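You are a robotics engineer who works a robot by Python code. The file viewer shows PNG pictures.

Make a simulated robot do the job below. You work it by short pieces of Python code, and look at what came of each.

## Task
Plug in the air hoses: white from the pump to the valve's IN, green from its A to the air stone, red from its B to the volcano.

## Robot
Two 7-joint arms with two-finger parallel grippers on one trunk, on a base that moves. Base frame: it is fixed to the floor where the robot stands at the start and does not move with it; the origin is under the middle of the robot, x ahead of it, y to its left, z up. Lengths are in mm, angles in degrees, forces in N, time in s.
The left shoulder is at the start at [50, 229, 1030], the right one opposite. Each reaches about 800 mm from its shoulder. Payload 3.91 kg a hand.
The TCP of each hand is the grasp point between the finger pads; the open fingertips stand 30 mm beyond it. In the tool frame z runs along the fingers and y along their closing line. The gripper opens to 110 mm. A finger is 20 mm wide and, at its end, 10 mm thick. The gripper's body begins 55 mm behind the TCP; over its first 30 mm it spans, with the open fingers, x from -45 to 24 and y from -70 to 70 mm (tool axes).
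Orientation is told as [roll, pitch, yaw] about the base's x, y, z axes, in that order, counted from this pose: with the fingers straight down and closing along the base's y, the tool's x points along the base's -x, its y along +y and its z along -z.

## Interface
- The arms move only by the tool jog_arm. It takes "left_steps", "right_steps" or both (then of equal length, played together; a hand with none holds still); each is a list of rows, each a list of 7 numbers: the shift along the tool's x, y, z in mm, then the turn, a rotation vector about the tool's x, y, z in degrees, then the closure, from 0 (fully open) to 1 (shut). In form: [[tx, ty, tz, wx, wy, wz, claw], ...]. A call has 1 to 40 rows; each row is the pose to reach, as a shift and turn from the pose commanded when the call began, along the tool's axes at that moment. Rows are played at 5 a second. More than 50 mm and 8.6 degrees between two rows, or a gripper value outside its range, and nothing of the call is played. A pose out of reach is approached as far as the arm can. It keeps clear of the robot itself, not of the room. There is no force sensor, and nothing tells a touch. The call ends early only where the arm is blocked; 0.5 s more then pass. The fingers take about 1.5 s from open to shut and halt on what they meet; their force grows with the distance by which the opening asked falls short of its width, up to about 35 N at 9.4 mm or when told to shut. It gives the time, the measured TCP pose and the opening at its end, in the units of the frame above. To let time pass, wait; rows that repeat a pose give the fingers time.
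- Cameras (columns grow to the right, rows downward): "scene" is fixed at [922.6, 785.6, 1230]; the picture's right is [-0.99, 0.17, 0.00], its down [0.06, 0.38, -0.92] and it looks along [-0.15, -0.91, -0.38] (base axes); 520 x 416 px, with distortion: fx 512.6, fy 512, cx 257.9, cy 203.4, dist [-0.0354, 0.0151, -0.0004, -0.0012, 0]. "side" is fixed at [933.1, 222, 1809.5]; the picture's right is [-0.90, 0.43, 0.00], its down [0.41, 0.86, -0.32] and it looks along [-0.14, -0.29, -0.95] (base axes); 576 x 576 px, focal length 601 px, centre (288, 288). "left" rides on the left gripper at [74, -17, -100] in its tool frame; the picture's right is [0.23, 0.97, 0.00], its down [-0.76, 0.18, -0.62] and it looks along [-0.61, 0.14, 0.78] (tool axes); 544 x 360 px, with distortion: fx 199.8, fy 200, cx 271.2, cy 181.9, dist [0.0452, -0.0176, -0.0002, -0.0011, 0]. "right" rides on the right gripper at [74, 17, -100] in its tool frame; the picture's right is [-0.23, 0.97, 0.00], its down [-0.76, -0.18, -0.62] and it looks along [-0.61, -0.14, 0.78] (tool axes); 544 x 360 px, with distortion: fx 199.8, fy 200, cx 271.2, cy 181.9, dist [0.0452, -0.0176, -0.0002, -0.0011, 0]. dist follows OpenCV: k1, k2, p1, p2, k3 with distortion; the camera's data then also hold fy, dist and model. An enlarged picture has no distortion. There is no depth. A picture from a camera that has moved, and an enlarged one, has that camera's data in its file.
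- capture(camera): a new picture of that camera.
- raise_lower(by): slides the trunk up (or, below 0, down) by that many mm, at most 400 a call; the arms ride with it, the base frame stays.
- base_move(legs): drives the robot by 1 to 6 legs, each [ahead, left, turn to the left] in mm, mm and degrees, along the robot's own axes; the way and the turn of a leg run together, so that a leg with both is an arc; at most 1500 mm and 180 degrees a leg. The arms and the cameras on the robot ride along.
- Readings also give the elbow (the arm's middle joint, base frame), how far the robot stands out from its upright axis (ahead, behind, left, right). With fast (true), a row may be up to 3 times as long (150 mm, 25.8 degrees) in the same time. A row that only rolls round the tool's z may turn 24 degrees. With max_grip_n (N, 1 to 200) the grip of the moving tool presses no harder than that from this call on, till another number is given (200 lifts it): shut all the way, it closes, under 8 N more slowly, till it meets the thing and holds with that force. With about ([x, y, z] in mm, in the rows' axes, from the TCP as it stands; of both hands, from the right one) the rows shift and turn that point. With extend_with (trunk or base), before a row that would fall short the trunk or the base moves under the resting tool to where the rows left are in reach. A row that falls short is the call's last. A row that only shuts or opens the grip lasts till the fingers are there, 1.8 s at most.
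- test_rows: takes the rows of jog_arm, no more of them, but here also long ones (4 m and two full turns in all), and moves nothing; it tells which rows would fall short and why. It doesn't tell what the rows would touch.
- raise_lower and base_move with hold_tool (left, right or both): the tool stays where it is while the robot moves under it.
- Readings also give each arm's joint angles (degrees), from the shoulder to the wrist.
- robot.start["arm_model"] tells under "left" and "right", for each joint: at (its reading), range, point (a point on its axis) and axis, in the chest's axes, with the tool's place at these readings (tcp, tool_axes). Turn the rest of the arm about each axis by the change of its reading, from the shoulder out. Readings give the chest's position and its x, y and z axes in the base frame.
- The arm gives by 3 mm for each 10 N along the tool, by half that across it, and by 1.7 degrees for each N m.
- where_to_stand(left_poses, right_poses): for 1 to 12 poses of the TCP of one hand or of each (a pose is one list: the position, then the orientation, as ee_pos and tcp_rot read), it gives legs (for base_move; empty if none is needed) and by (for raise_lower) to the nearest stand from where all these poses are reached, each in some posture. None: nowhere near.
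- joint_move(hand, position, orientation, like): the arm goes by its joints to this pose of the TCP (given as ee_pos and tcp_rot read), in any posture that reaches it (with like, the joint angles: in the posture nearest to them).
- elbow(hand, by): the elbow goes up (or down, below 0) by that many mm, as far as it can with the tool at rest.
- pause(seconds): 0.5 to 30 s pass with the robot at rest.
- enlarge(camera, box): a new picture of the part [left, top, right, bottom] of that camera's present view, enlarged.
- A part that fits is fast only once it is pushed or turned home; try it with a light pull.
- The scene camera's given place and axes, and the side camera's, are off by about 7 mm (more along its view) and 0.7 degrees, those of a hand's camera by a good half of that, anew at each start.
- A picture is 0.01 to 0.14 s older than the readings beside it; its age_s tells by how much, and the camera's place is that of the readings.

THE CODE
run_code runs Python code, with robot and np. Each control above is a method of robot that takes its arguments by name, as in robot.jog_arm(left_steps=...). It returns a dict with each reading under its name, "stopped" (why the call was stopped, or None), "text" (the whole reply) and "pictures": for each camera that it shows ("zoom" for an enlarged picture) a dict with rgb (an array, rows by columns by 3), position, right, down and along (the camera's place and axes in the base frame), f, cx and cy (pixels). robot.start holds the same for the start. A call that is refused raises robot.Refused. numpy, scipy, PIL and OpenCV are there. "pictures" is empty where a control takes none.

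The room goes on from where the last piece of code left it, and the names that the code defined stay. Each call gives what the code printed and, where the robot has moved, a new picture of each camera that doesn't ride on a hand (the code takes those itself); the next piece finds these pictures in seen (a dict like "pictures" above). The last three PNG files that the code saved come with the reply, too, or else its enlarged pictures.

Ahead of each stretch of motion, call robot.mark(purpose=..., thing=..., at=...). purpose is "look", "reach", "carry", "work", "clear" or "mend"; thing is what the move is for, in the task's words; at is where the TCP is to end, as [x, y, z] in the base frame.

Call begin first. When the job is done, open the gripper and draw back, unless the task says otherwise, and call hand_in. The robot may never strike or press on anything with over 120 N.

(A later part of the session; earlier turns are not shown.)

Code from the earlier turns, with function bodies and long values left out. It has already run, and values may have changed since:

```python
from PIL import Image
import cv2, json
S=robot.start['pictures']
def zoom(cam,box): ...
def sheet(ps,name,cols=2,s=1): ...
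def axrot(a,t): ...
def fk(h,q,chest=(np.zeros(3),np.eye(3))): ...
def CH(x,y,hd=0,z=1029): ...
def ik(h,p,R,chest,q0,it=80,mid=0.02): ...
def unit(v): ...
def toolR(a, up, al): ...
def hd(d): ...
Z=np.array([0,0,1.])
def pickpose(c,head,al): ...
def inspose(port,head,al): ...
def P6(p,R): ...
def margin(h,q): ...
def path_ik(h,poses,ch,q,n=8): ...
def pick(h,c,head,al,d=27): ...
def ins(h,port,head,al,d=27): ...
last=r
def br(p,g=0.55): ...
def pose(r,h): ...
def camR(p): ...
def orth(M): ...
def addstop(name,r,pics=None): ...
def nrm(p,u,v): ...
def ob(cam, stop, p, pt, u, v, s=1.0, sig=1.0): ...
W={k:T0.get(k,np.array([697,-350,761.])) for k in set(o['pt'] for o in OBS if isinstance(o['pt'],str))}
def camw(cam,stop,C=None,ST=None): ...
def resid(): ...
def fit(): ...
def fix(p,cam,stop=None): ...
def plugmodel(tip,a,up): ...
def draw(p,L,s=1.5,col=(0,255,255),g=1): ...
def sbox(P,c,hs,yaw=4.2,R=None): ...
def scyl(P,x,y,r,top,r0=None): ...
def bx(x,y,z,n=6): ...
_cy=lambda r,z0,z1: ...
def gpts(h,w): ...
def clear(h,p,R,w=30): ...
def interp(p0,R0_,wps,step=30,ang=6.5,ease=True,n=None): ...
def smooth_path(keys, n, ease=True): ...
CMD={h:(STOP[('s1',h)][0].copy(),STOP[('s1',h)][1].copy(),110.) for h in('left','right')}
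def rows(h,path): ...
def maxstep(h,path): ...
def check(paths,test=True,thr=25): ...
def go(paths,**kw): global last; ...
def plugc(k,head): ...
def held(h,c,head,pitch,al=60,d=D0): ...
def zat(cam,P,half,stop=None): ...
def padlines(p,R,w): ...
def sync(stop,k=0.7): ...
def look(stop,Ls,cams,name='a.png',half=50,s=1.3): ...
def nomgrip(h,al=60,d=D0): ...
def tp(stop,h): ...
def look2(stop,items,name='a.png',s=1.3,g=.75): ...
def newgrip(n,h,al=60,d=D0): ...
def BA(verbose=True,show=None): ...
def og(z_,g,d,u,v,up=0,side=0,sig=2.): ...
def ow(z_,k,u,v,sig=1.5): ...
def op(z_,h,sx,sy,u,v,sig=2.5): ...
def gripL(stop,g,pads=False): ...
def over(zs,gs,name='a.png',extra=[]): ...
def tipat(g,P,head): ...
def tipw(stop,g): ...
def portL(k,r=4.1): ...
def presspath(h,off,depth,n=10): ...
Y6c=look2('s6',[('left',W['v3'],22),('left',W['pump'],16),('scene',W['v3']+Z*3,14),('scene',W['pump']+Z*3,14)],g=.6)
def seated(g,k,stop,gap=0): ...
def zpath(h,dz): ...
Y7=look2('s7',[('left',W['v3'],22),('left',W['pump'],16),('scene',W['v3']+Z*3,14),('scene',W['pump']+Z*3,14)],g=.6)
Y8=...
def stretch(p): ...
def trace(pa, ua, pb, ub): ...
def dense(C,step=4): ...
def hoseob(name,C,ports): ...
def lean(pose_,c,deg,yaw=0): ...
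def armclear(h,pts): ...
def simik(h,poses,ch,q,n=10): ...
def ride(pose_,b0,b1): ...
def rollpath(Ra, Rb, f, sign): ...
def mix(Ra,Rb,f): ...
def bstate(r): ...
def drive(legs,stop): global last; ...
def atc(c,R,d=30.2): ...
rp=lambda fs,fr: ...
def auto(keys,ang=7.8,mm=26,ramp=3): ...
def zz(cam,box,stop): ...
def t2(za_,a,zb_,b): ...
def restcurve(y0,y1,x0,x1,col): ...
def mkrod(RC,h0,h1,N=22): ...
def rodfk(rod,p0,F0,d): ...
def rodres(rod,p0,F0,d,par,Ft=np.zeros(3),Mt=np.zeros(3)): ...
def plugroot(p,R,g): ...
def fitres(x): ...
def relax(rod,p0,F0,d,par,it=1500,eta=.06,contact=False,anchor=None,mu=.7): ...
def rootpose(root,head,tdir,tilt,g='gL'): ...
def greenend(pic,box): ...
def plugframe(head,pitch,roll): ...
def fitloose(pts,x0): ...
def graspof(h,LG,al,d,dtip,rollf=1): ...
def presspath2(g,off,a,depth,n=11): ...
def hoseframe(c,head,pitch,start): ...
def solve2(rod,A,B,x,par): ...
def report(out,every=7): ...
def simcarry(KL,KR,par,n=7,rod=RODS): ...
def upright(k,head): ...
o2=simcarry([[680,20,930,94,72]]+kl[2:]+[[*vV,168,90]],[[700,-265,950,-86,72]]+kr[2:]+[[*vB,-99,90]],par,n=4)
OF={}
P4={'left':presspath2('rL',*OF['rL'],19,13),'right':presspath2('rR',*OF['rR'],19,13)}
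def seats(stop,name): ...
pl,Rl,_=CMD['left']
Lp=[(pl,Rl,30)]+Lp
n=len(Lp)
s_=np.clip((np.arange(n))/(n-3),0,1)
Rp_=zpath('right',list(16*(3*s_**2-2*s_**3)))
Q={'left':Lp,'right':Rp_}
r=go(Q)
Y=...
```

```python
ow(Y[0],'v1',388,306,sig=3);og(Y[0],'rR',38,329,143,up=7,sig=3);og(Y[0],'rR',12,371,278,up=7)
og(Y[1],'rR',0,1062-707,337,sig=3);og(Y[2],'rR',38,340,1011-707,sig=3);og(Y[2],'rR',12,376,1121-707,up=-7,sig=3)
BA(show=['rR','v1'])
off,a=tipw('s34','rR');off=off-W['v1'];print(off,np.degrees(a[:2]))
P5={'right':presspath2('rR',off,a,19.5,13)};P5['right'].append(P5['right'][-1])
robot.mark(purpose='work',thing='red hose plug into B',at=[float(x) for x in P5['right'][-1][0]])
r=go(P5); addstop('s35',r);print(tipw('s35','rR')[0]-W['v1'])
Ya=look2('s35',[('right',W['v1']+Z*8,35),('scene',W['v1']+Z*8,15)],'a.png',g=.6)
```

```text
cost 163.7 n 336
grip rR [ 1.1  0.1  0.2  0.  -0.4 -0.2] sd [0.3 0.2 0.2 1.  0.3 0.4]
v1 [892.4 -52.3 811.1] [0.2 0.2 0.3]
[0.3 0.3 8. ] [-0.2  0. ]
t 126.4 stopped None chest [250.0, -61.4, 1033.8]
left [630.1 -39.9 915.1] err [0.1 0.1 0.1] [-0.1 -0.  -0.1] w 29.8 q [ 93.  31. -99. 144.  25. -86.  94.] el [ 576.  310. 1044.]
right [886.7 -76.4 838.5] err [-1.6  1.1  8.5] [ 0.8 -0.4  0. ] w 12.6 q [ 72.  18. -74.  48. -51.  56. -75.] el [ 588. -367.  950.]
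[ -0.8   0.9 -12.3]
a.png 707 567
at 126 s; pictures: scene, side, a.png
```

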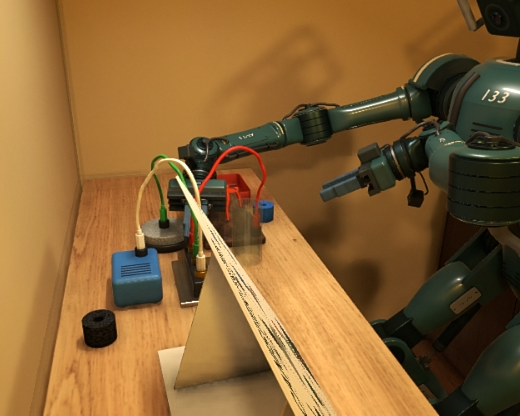

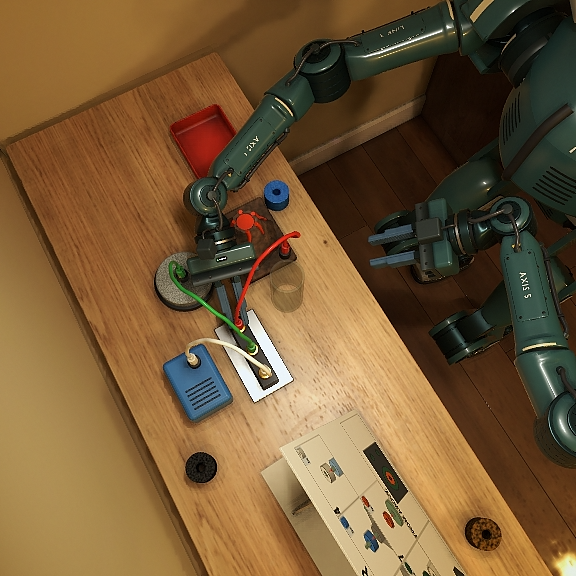

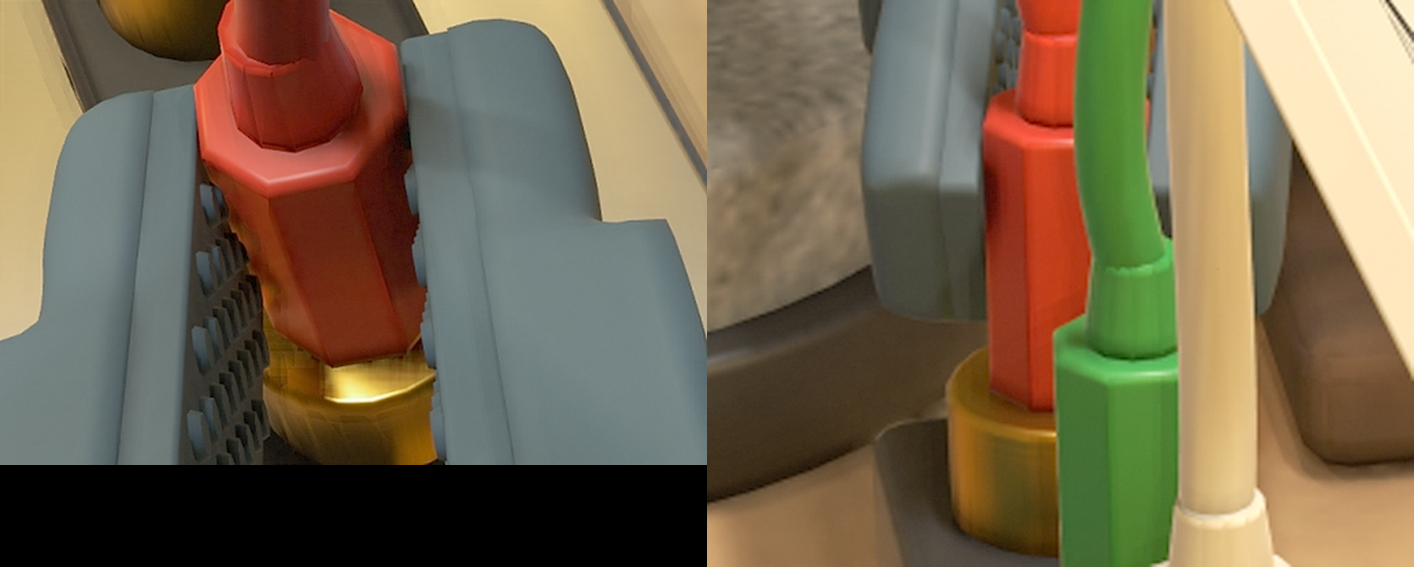

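```python
robot.mark(purpose='work',thing='light pull on the red plug in B',at=[float(x) for x in CMD['right'][0]+Z*9.4])
r=go({'right':zpath('right',[3,6,7.5,8.6,9.4,9.4])}); addstop('s36',r);print(tipw('s36','rR')[0]-W['v1'])
Yb=look2('s36',[('right',W['v1']+Z*8,35),('scene',W['v1']+Z*8,15)],'a.png',g=.6)
```

```text
t 127.7 stopped None chest [250.4, -62.2, 1033.4]
left [631.4 -39.1 916.4] err [1.4 0.9 1.4] [-0.1  0.1  0. ] w 29.8 q [ 93.  31. -99. 144.  25. -86.  94.] el [ 576.  310. 1044.]
right [886.9 -75.9 839. ] err [-1.4  1.6 -0.4] [-0.3 -0.1 -0. ] w 12.6 q [ 73.  18. -74.  48. -51.  56. -74.] el [ 588. -370.  949.]
[ -0.9   0.6 -12. ]
a.png 707 567
at 128 s; pictures: scene, side, a.png
```

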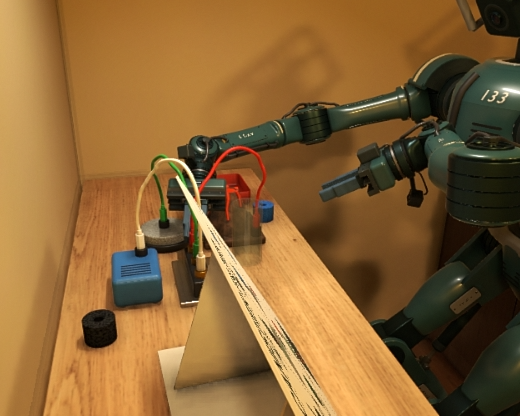

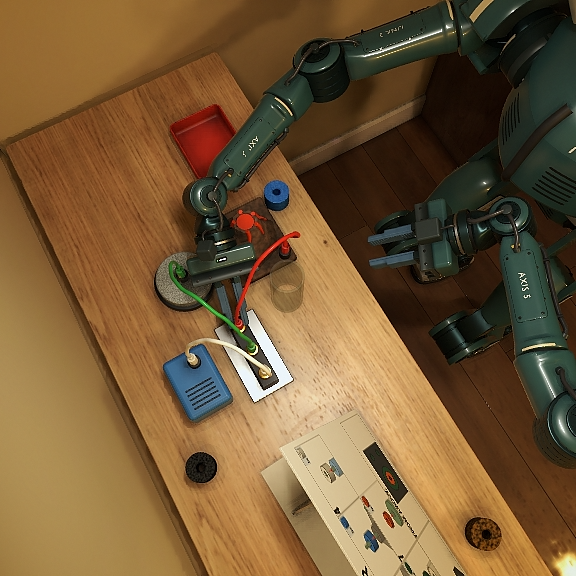

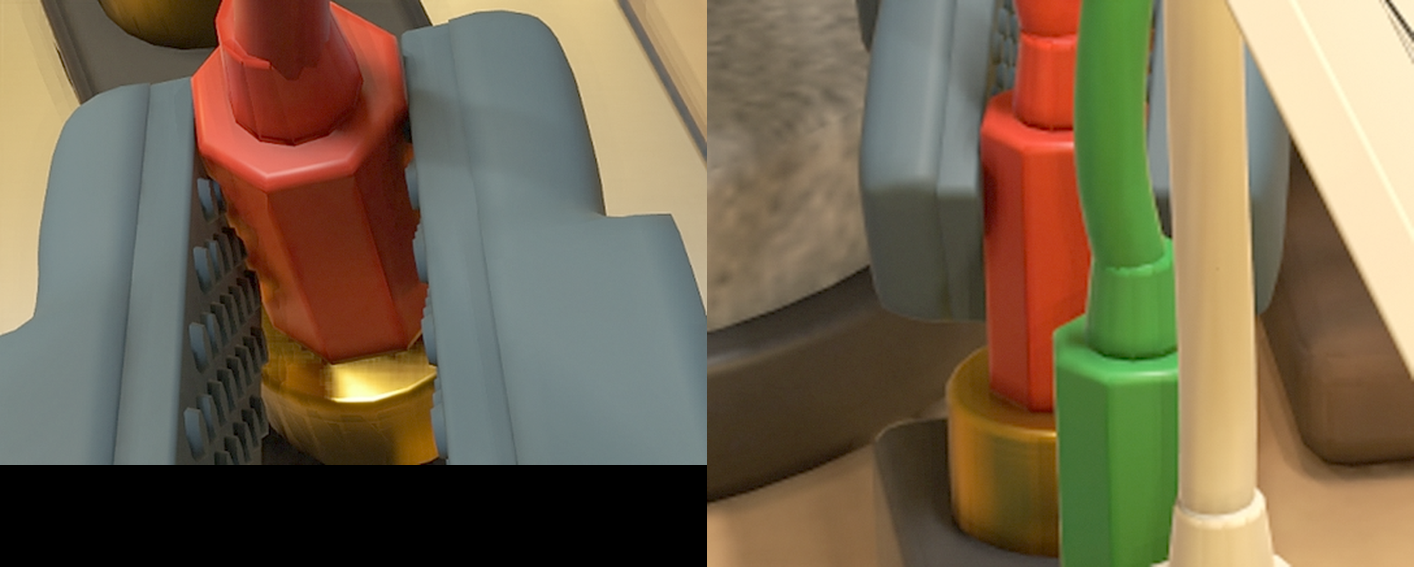

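```python
Hr=[zz('scene',[175,135,295,231],'s36'),zz('side',[215,220,325,330],'s36')]
hoseob('red',np.vstack([W['volc']+Z*27,o2[-1][2][:-1],W['v1']+Z*27]),['v1','volc'])
p,R,w=CMD['right']
G8=auto({'right':[(0,p,R,28),(.3,p-R[:,2]*55,R,28),(.62,np.array([858,-235,945.]),axrot(Z,np.radians(-8))@R,36),(1,np.array([740,-300,985.]),mix(R,held('right',[0,0,0],-140,70)[1],.9),50)]},mm=24);G8['right'].insert(0,(p,R,28))
check(G8,thr=30)
chD=(np.array(last['chest position']),np.array(last['chest axes']).T)
q=simik('right',[x[:2] for x in G8['right'][3::4]],chD,last['right_joint angles'],n=3)
sheet([draw(fix(z_,z_['cam']),list(zip(o2[-1][2],o2[-1][2][1:])),z_['s'],g=.75) for z_ in Hr],'a.png')
```

```text
right 18 step [24.   6.2] {'f:volcano': (28.7, 4), 'f:valve': (6.5, 0), 'f:red': (10.5, 0), 'f:plug_v1': (6.2, 1), 'b:tube': (20.3, 0), 'b:volcano': (10.0, 2), 'b:green': (17.8, 2), 'b:plug_stone': (26.6, 2)}
every row is in reach
right [ 73.  24. -71.  54. -53.  58. -72.] 0.0 [ 581. -399.  954.] {} {'b:volcano': 11, 'b:green': 19}
right [ 75.  36. -68.  64. -53.  61. -66.] 0.0 [ 554. -460.  974.] {} {}
right [ 79.  52. -68.  80. -57.  58. -50.] 0.0 [ 504. -524. 1001.] {} {}
right [ 89.  67. -74. 107. -78.  60.  -9.] 0.0 [ 437. -570. 1038.] {} {}
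a.png 707 707
at 128 s; pictures: scene, side, a.png
```

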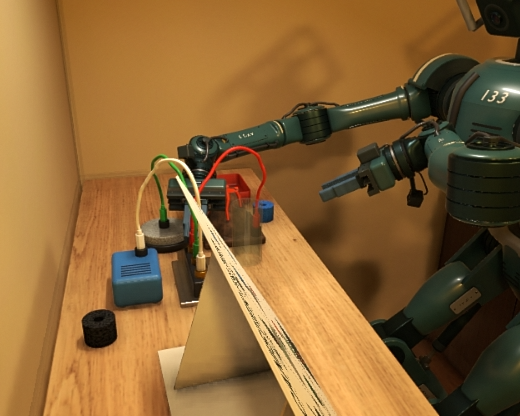

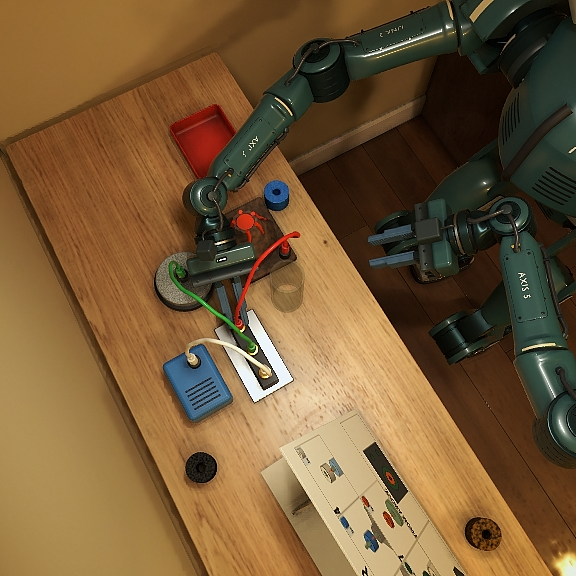

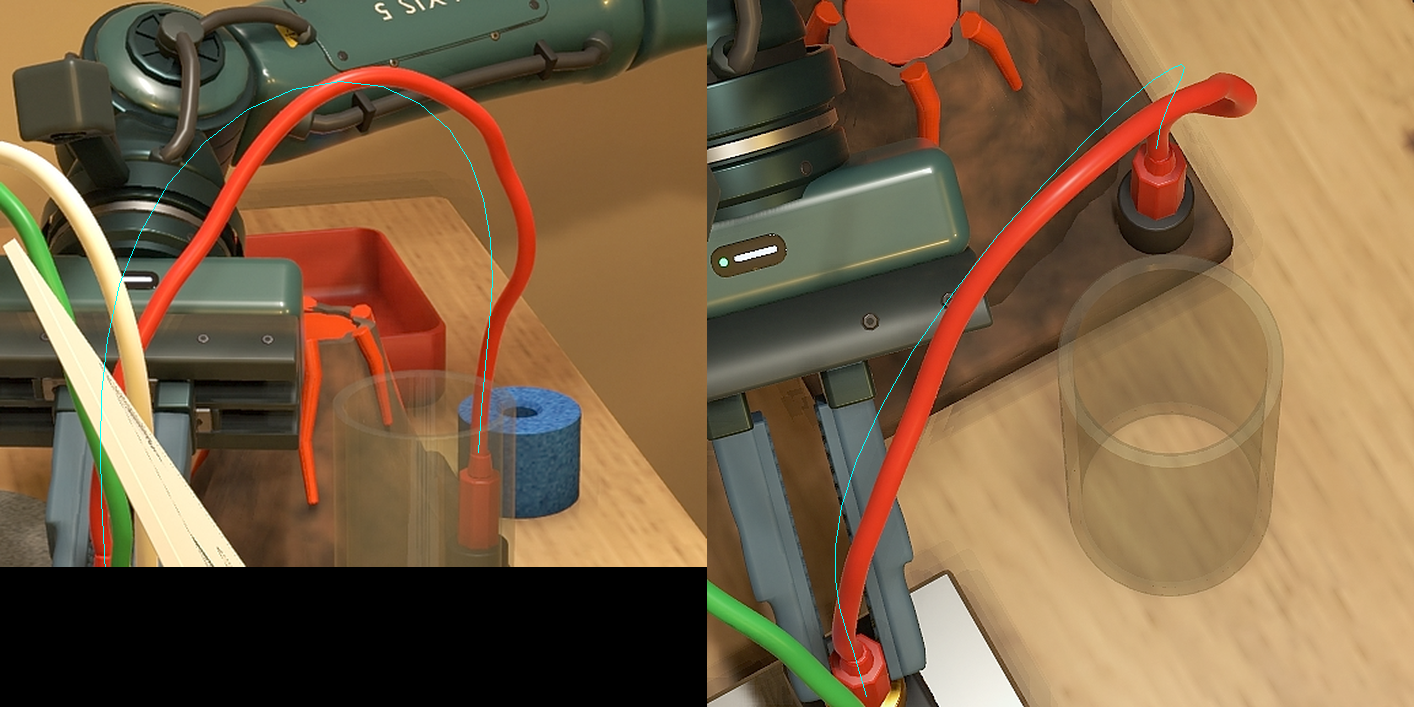

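```python
G8=auto({'right':[(0,p,R,28),(.3,p-R[:,2]*55+Z*8,R,28),(.62,np.array([860,-230,950.]),axrot(Z,np.radians(-8))@R,36),(1,np.array([745,-290,985.]),mix(R,held('right',[0,0,0],-140,70)[1],.9),50)]},mm=24);G8['right'].insert(0,(p,R,28))
check(G8,thr=25,test=False)
robot.mark(purpose='clear',thing='red hose',at=[745,-290,985])
r=go(G8); addstop('s37',r)
F1=look2('s37',[('scene',W['pump']+Z*3,14),('scene',W['stone']+Z*12,18),('scene',W['v2']+Z*15,26),('scene',W['volc']+Z*12,18)],'a.png',g=.6)
sheet([draw(z_,[],z_['s'],g=.6) for z_ in(Y6c[3],Y7[3],Y8[3],F1[0])],'b.png')
F2=[zz('side',[140,180,330,430],'s37'),zz('scene',[100,135,290,315],'s37')];sheet([draw(z_,[],1.2,g=.8) for z_ in F2],'c.png')
```

```text
right 18 step [23.8  6.2] {'f:valve': (6.5, 0), 'f:red': (10.5, 1), 'f:plug_v1': (6.3, 0), 'b:tube': (20.3, 0), 'b:volcano': (13.5, 2), 'b:green': (18.3, 2)}
t 132.6 stopped None chest [250.6, -61.7, 1029.4]
left [631.1 -39.2 916.5] err [1.1 0.8 1.5] [-0.   0.   0.1] w 29.8 q [ 94.  31. -98. 144.  26. -86.  94.] el [ 579.  311. 1042.]
right [ 744.8 -289.8  986.4] err [-0.2  0.2  1.4] [ 0.2 -0.  -0.3] w 50.1 q [103.  68. -87. 111. -80.  60.   1.] el [ 430. -572. 1061.]
a.png 707 567
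b.png 707 567
c.png 691 691
at 133 s; pictures: scene, side, a.png, b.png, c.png
```

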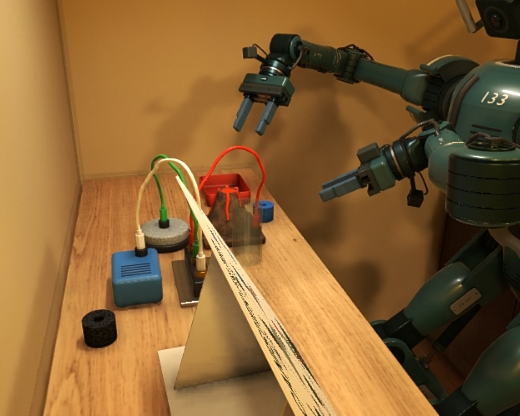

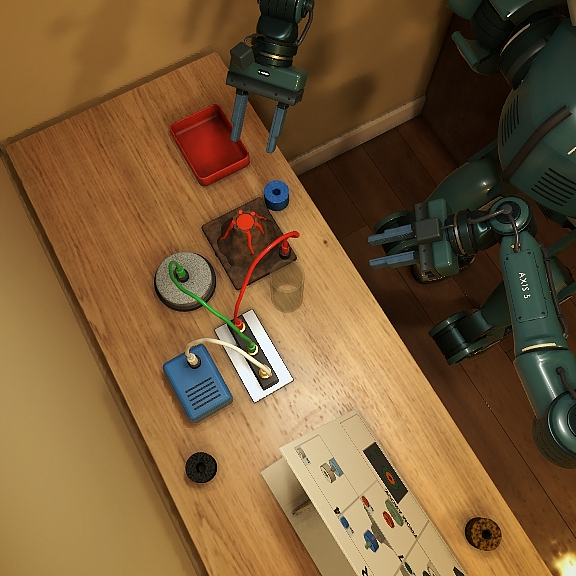

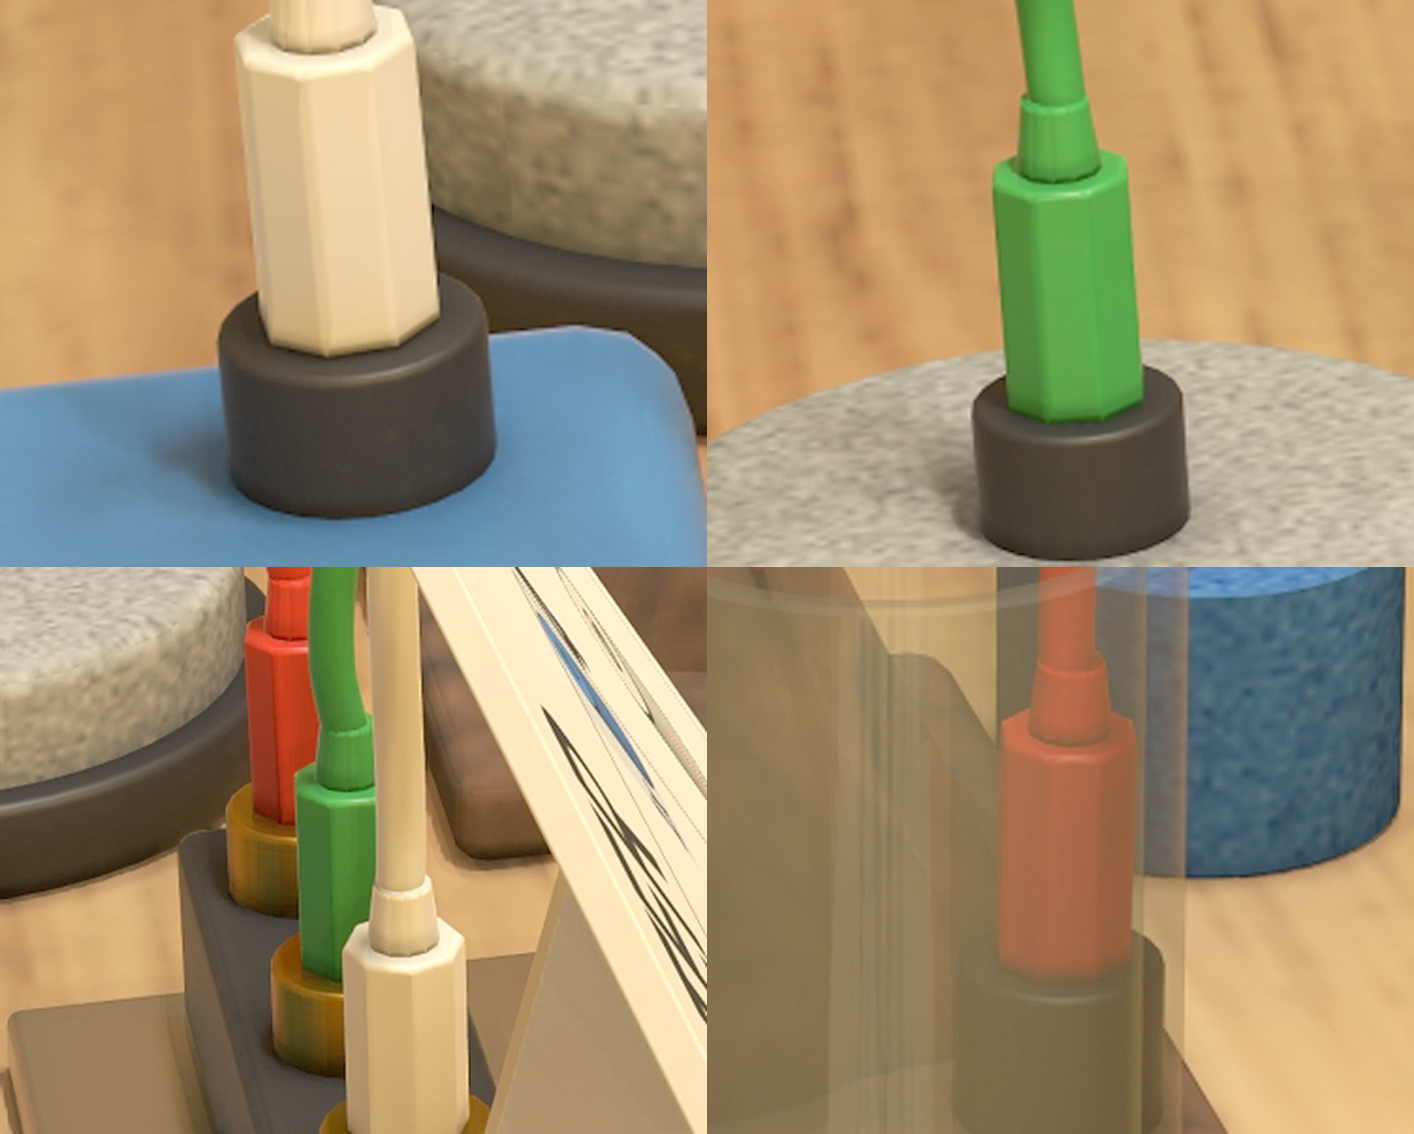

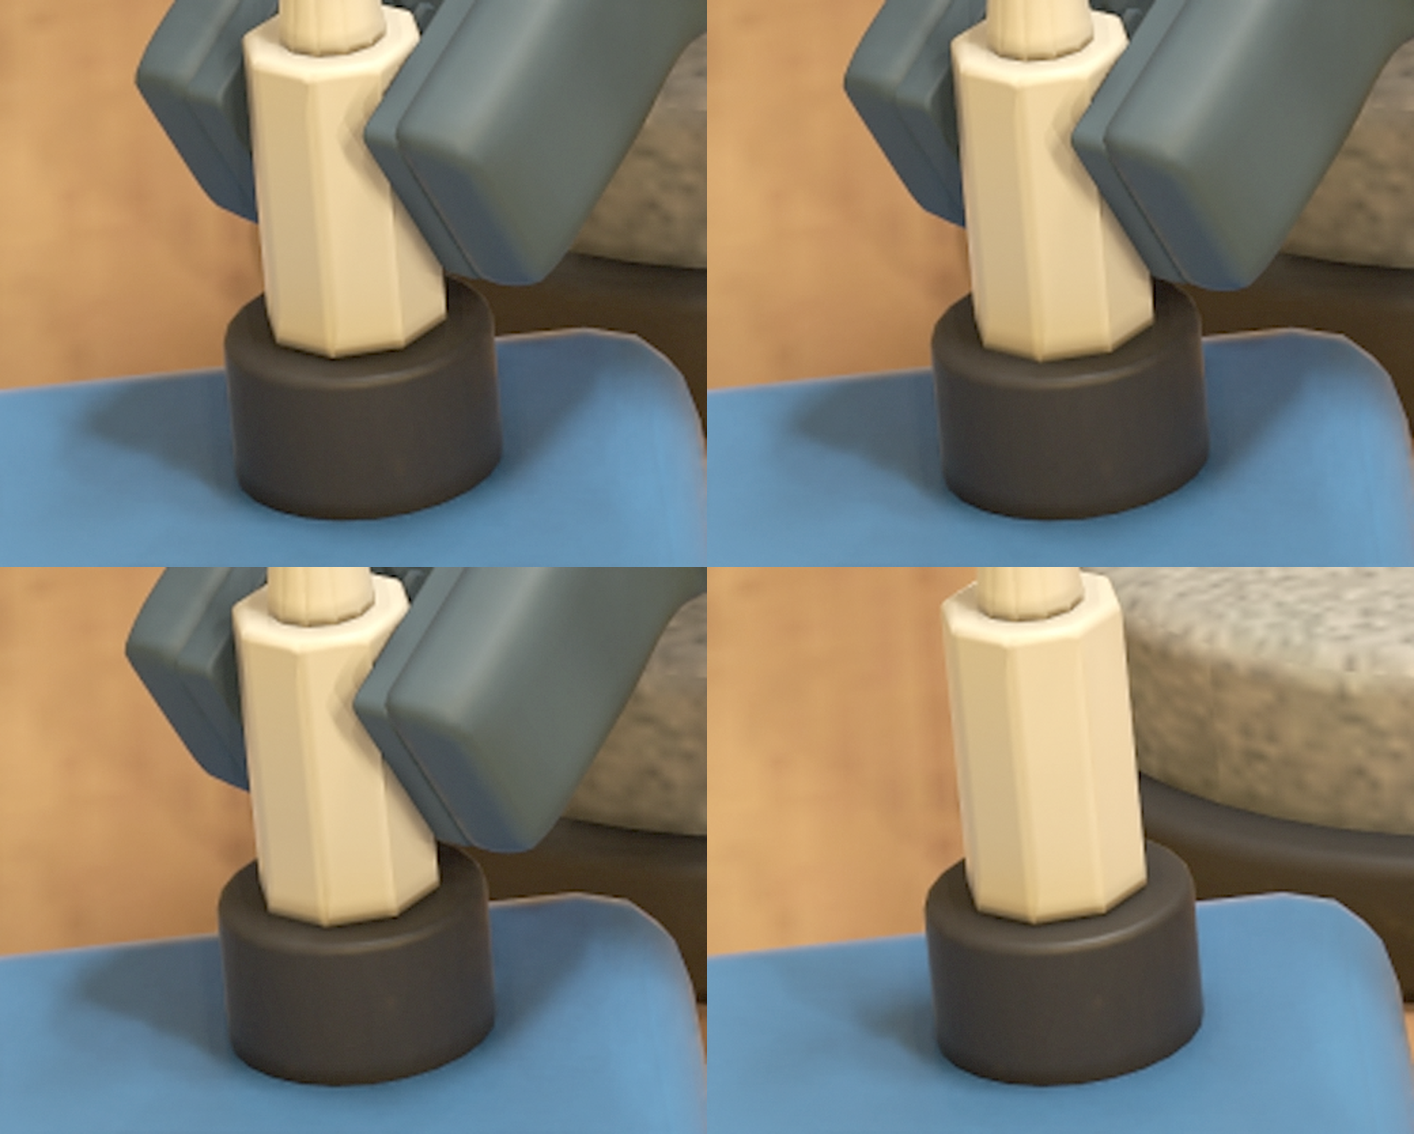

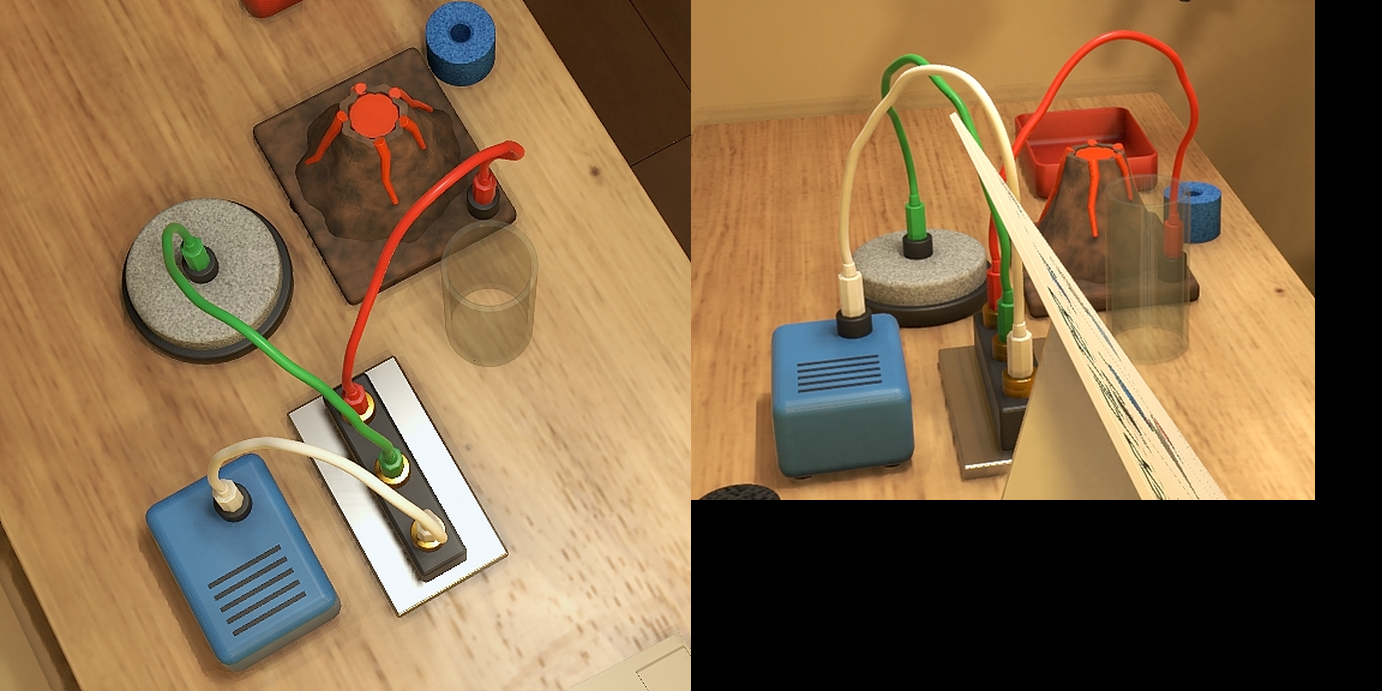

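```python
now=robot.capture(camera='side')['pictures']['side']
g0=cv2.cvtColor(S['side']['rgb'],cv2.COLOR_RGB2GRAY);g1_=cv2.cvtColor(now['rgb'],cv2.COLOR_RGB2GRAY)
for k,(u,v,hs) in {'tray':(200,150,24),'blue ring':(276,195,15),'volcano':(235,235,22),'tube':(287,295,19),'stone':(195,285,22),'pump':(200,398,22),'valve':(272,385,20),'black ring':(201,467,18),'brown ring':(483,534,20),'board':(330,470,35)}.items():
    m=cv2.matchTemplate(g1_[v-hs-8:v+hs+8,u-hs-8:u+hs+8],g0[v-hs:v+hs,u-hs:u+hs],cv2.TM_CCOEFF_NORMED);j=np.unravel_index(m.argmax(),m.shape);print(k,'shift px',j[1]-8,j[0]-8,round(float(m.max()),2))
lv=zoom('left',[170,40,440,220]);Image.fromarray(br(lv,.7)['rgb'][::-1,::-1]).resize((1088,724),Image.LANCZOS).save('a.png')
```

```text
tray shift px 0 0 0.96
blue ring shift px 0 0 0.91
volcano shift px 0 0 1.0
tube shift px 0 0 0.99
stone shift px 0 0 0.86
pump shift px 0 0 0.85
valve shift px 0 0 0.93
black ring shift px 0 0 1.0
brown ring shift px 0 0 1.0
board shift px 0 0 1.0
at 133 s; pictures: a.png
```

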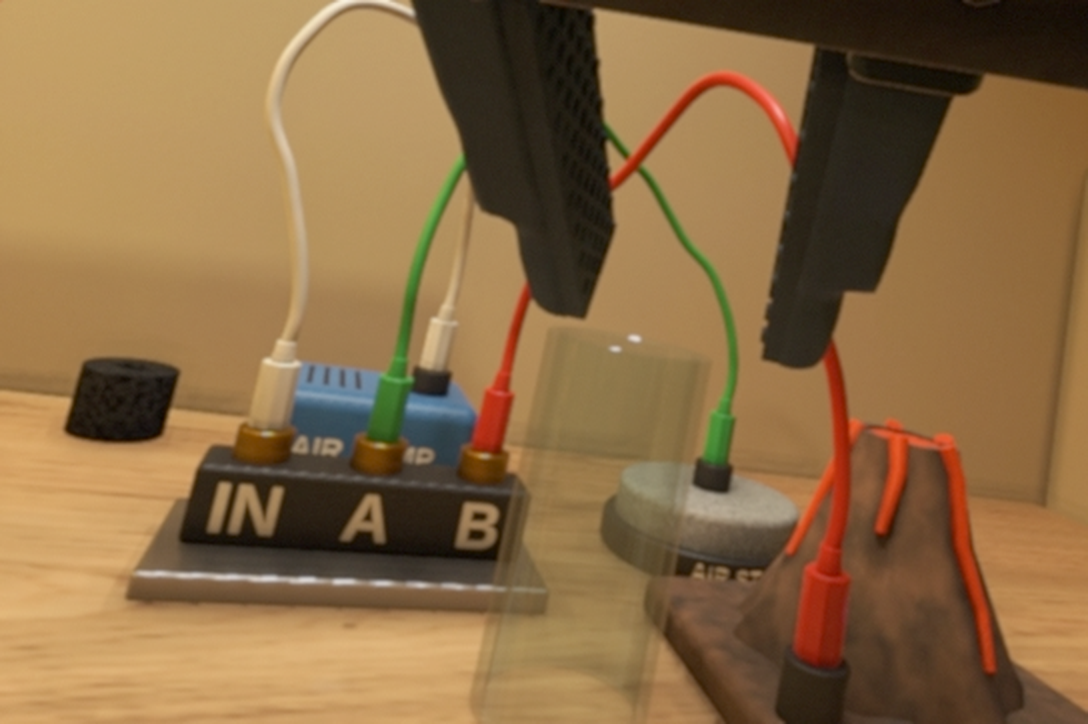

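Request:
hand_in()

```text
Handed in.
```

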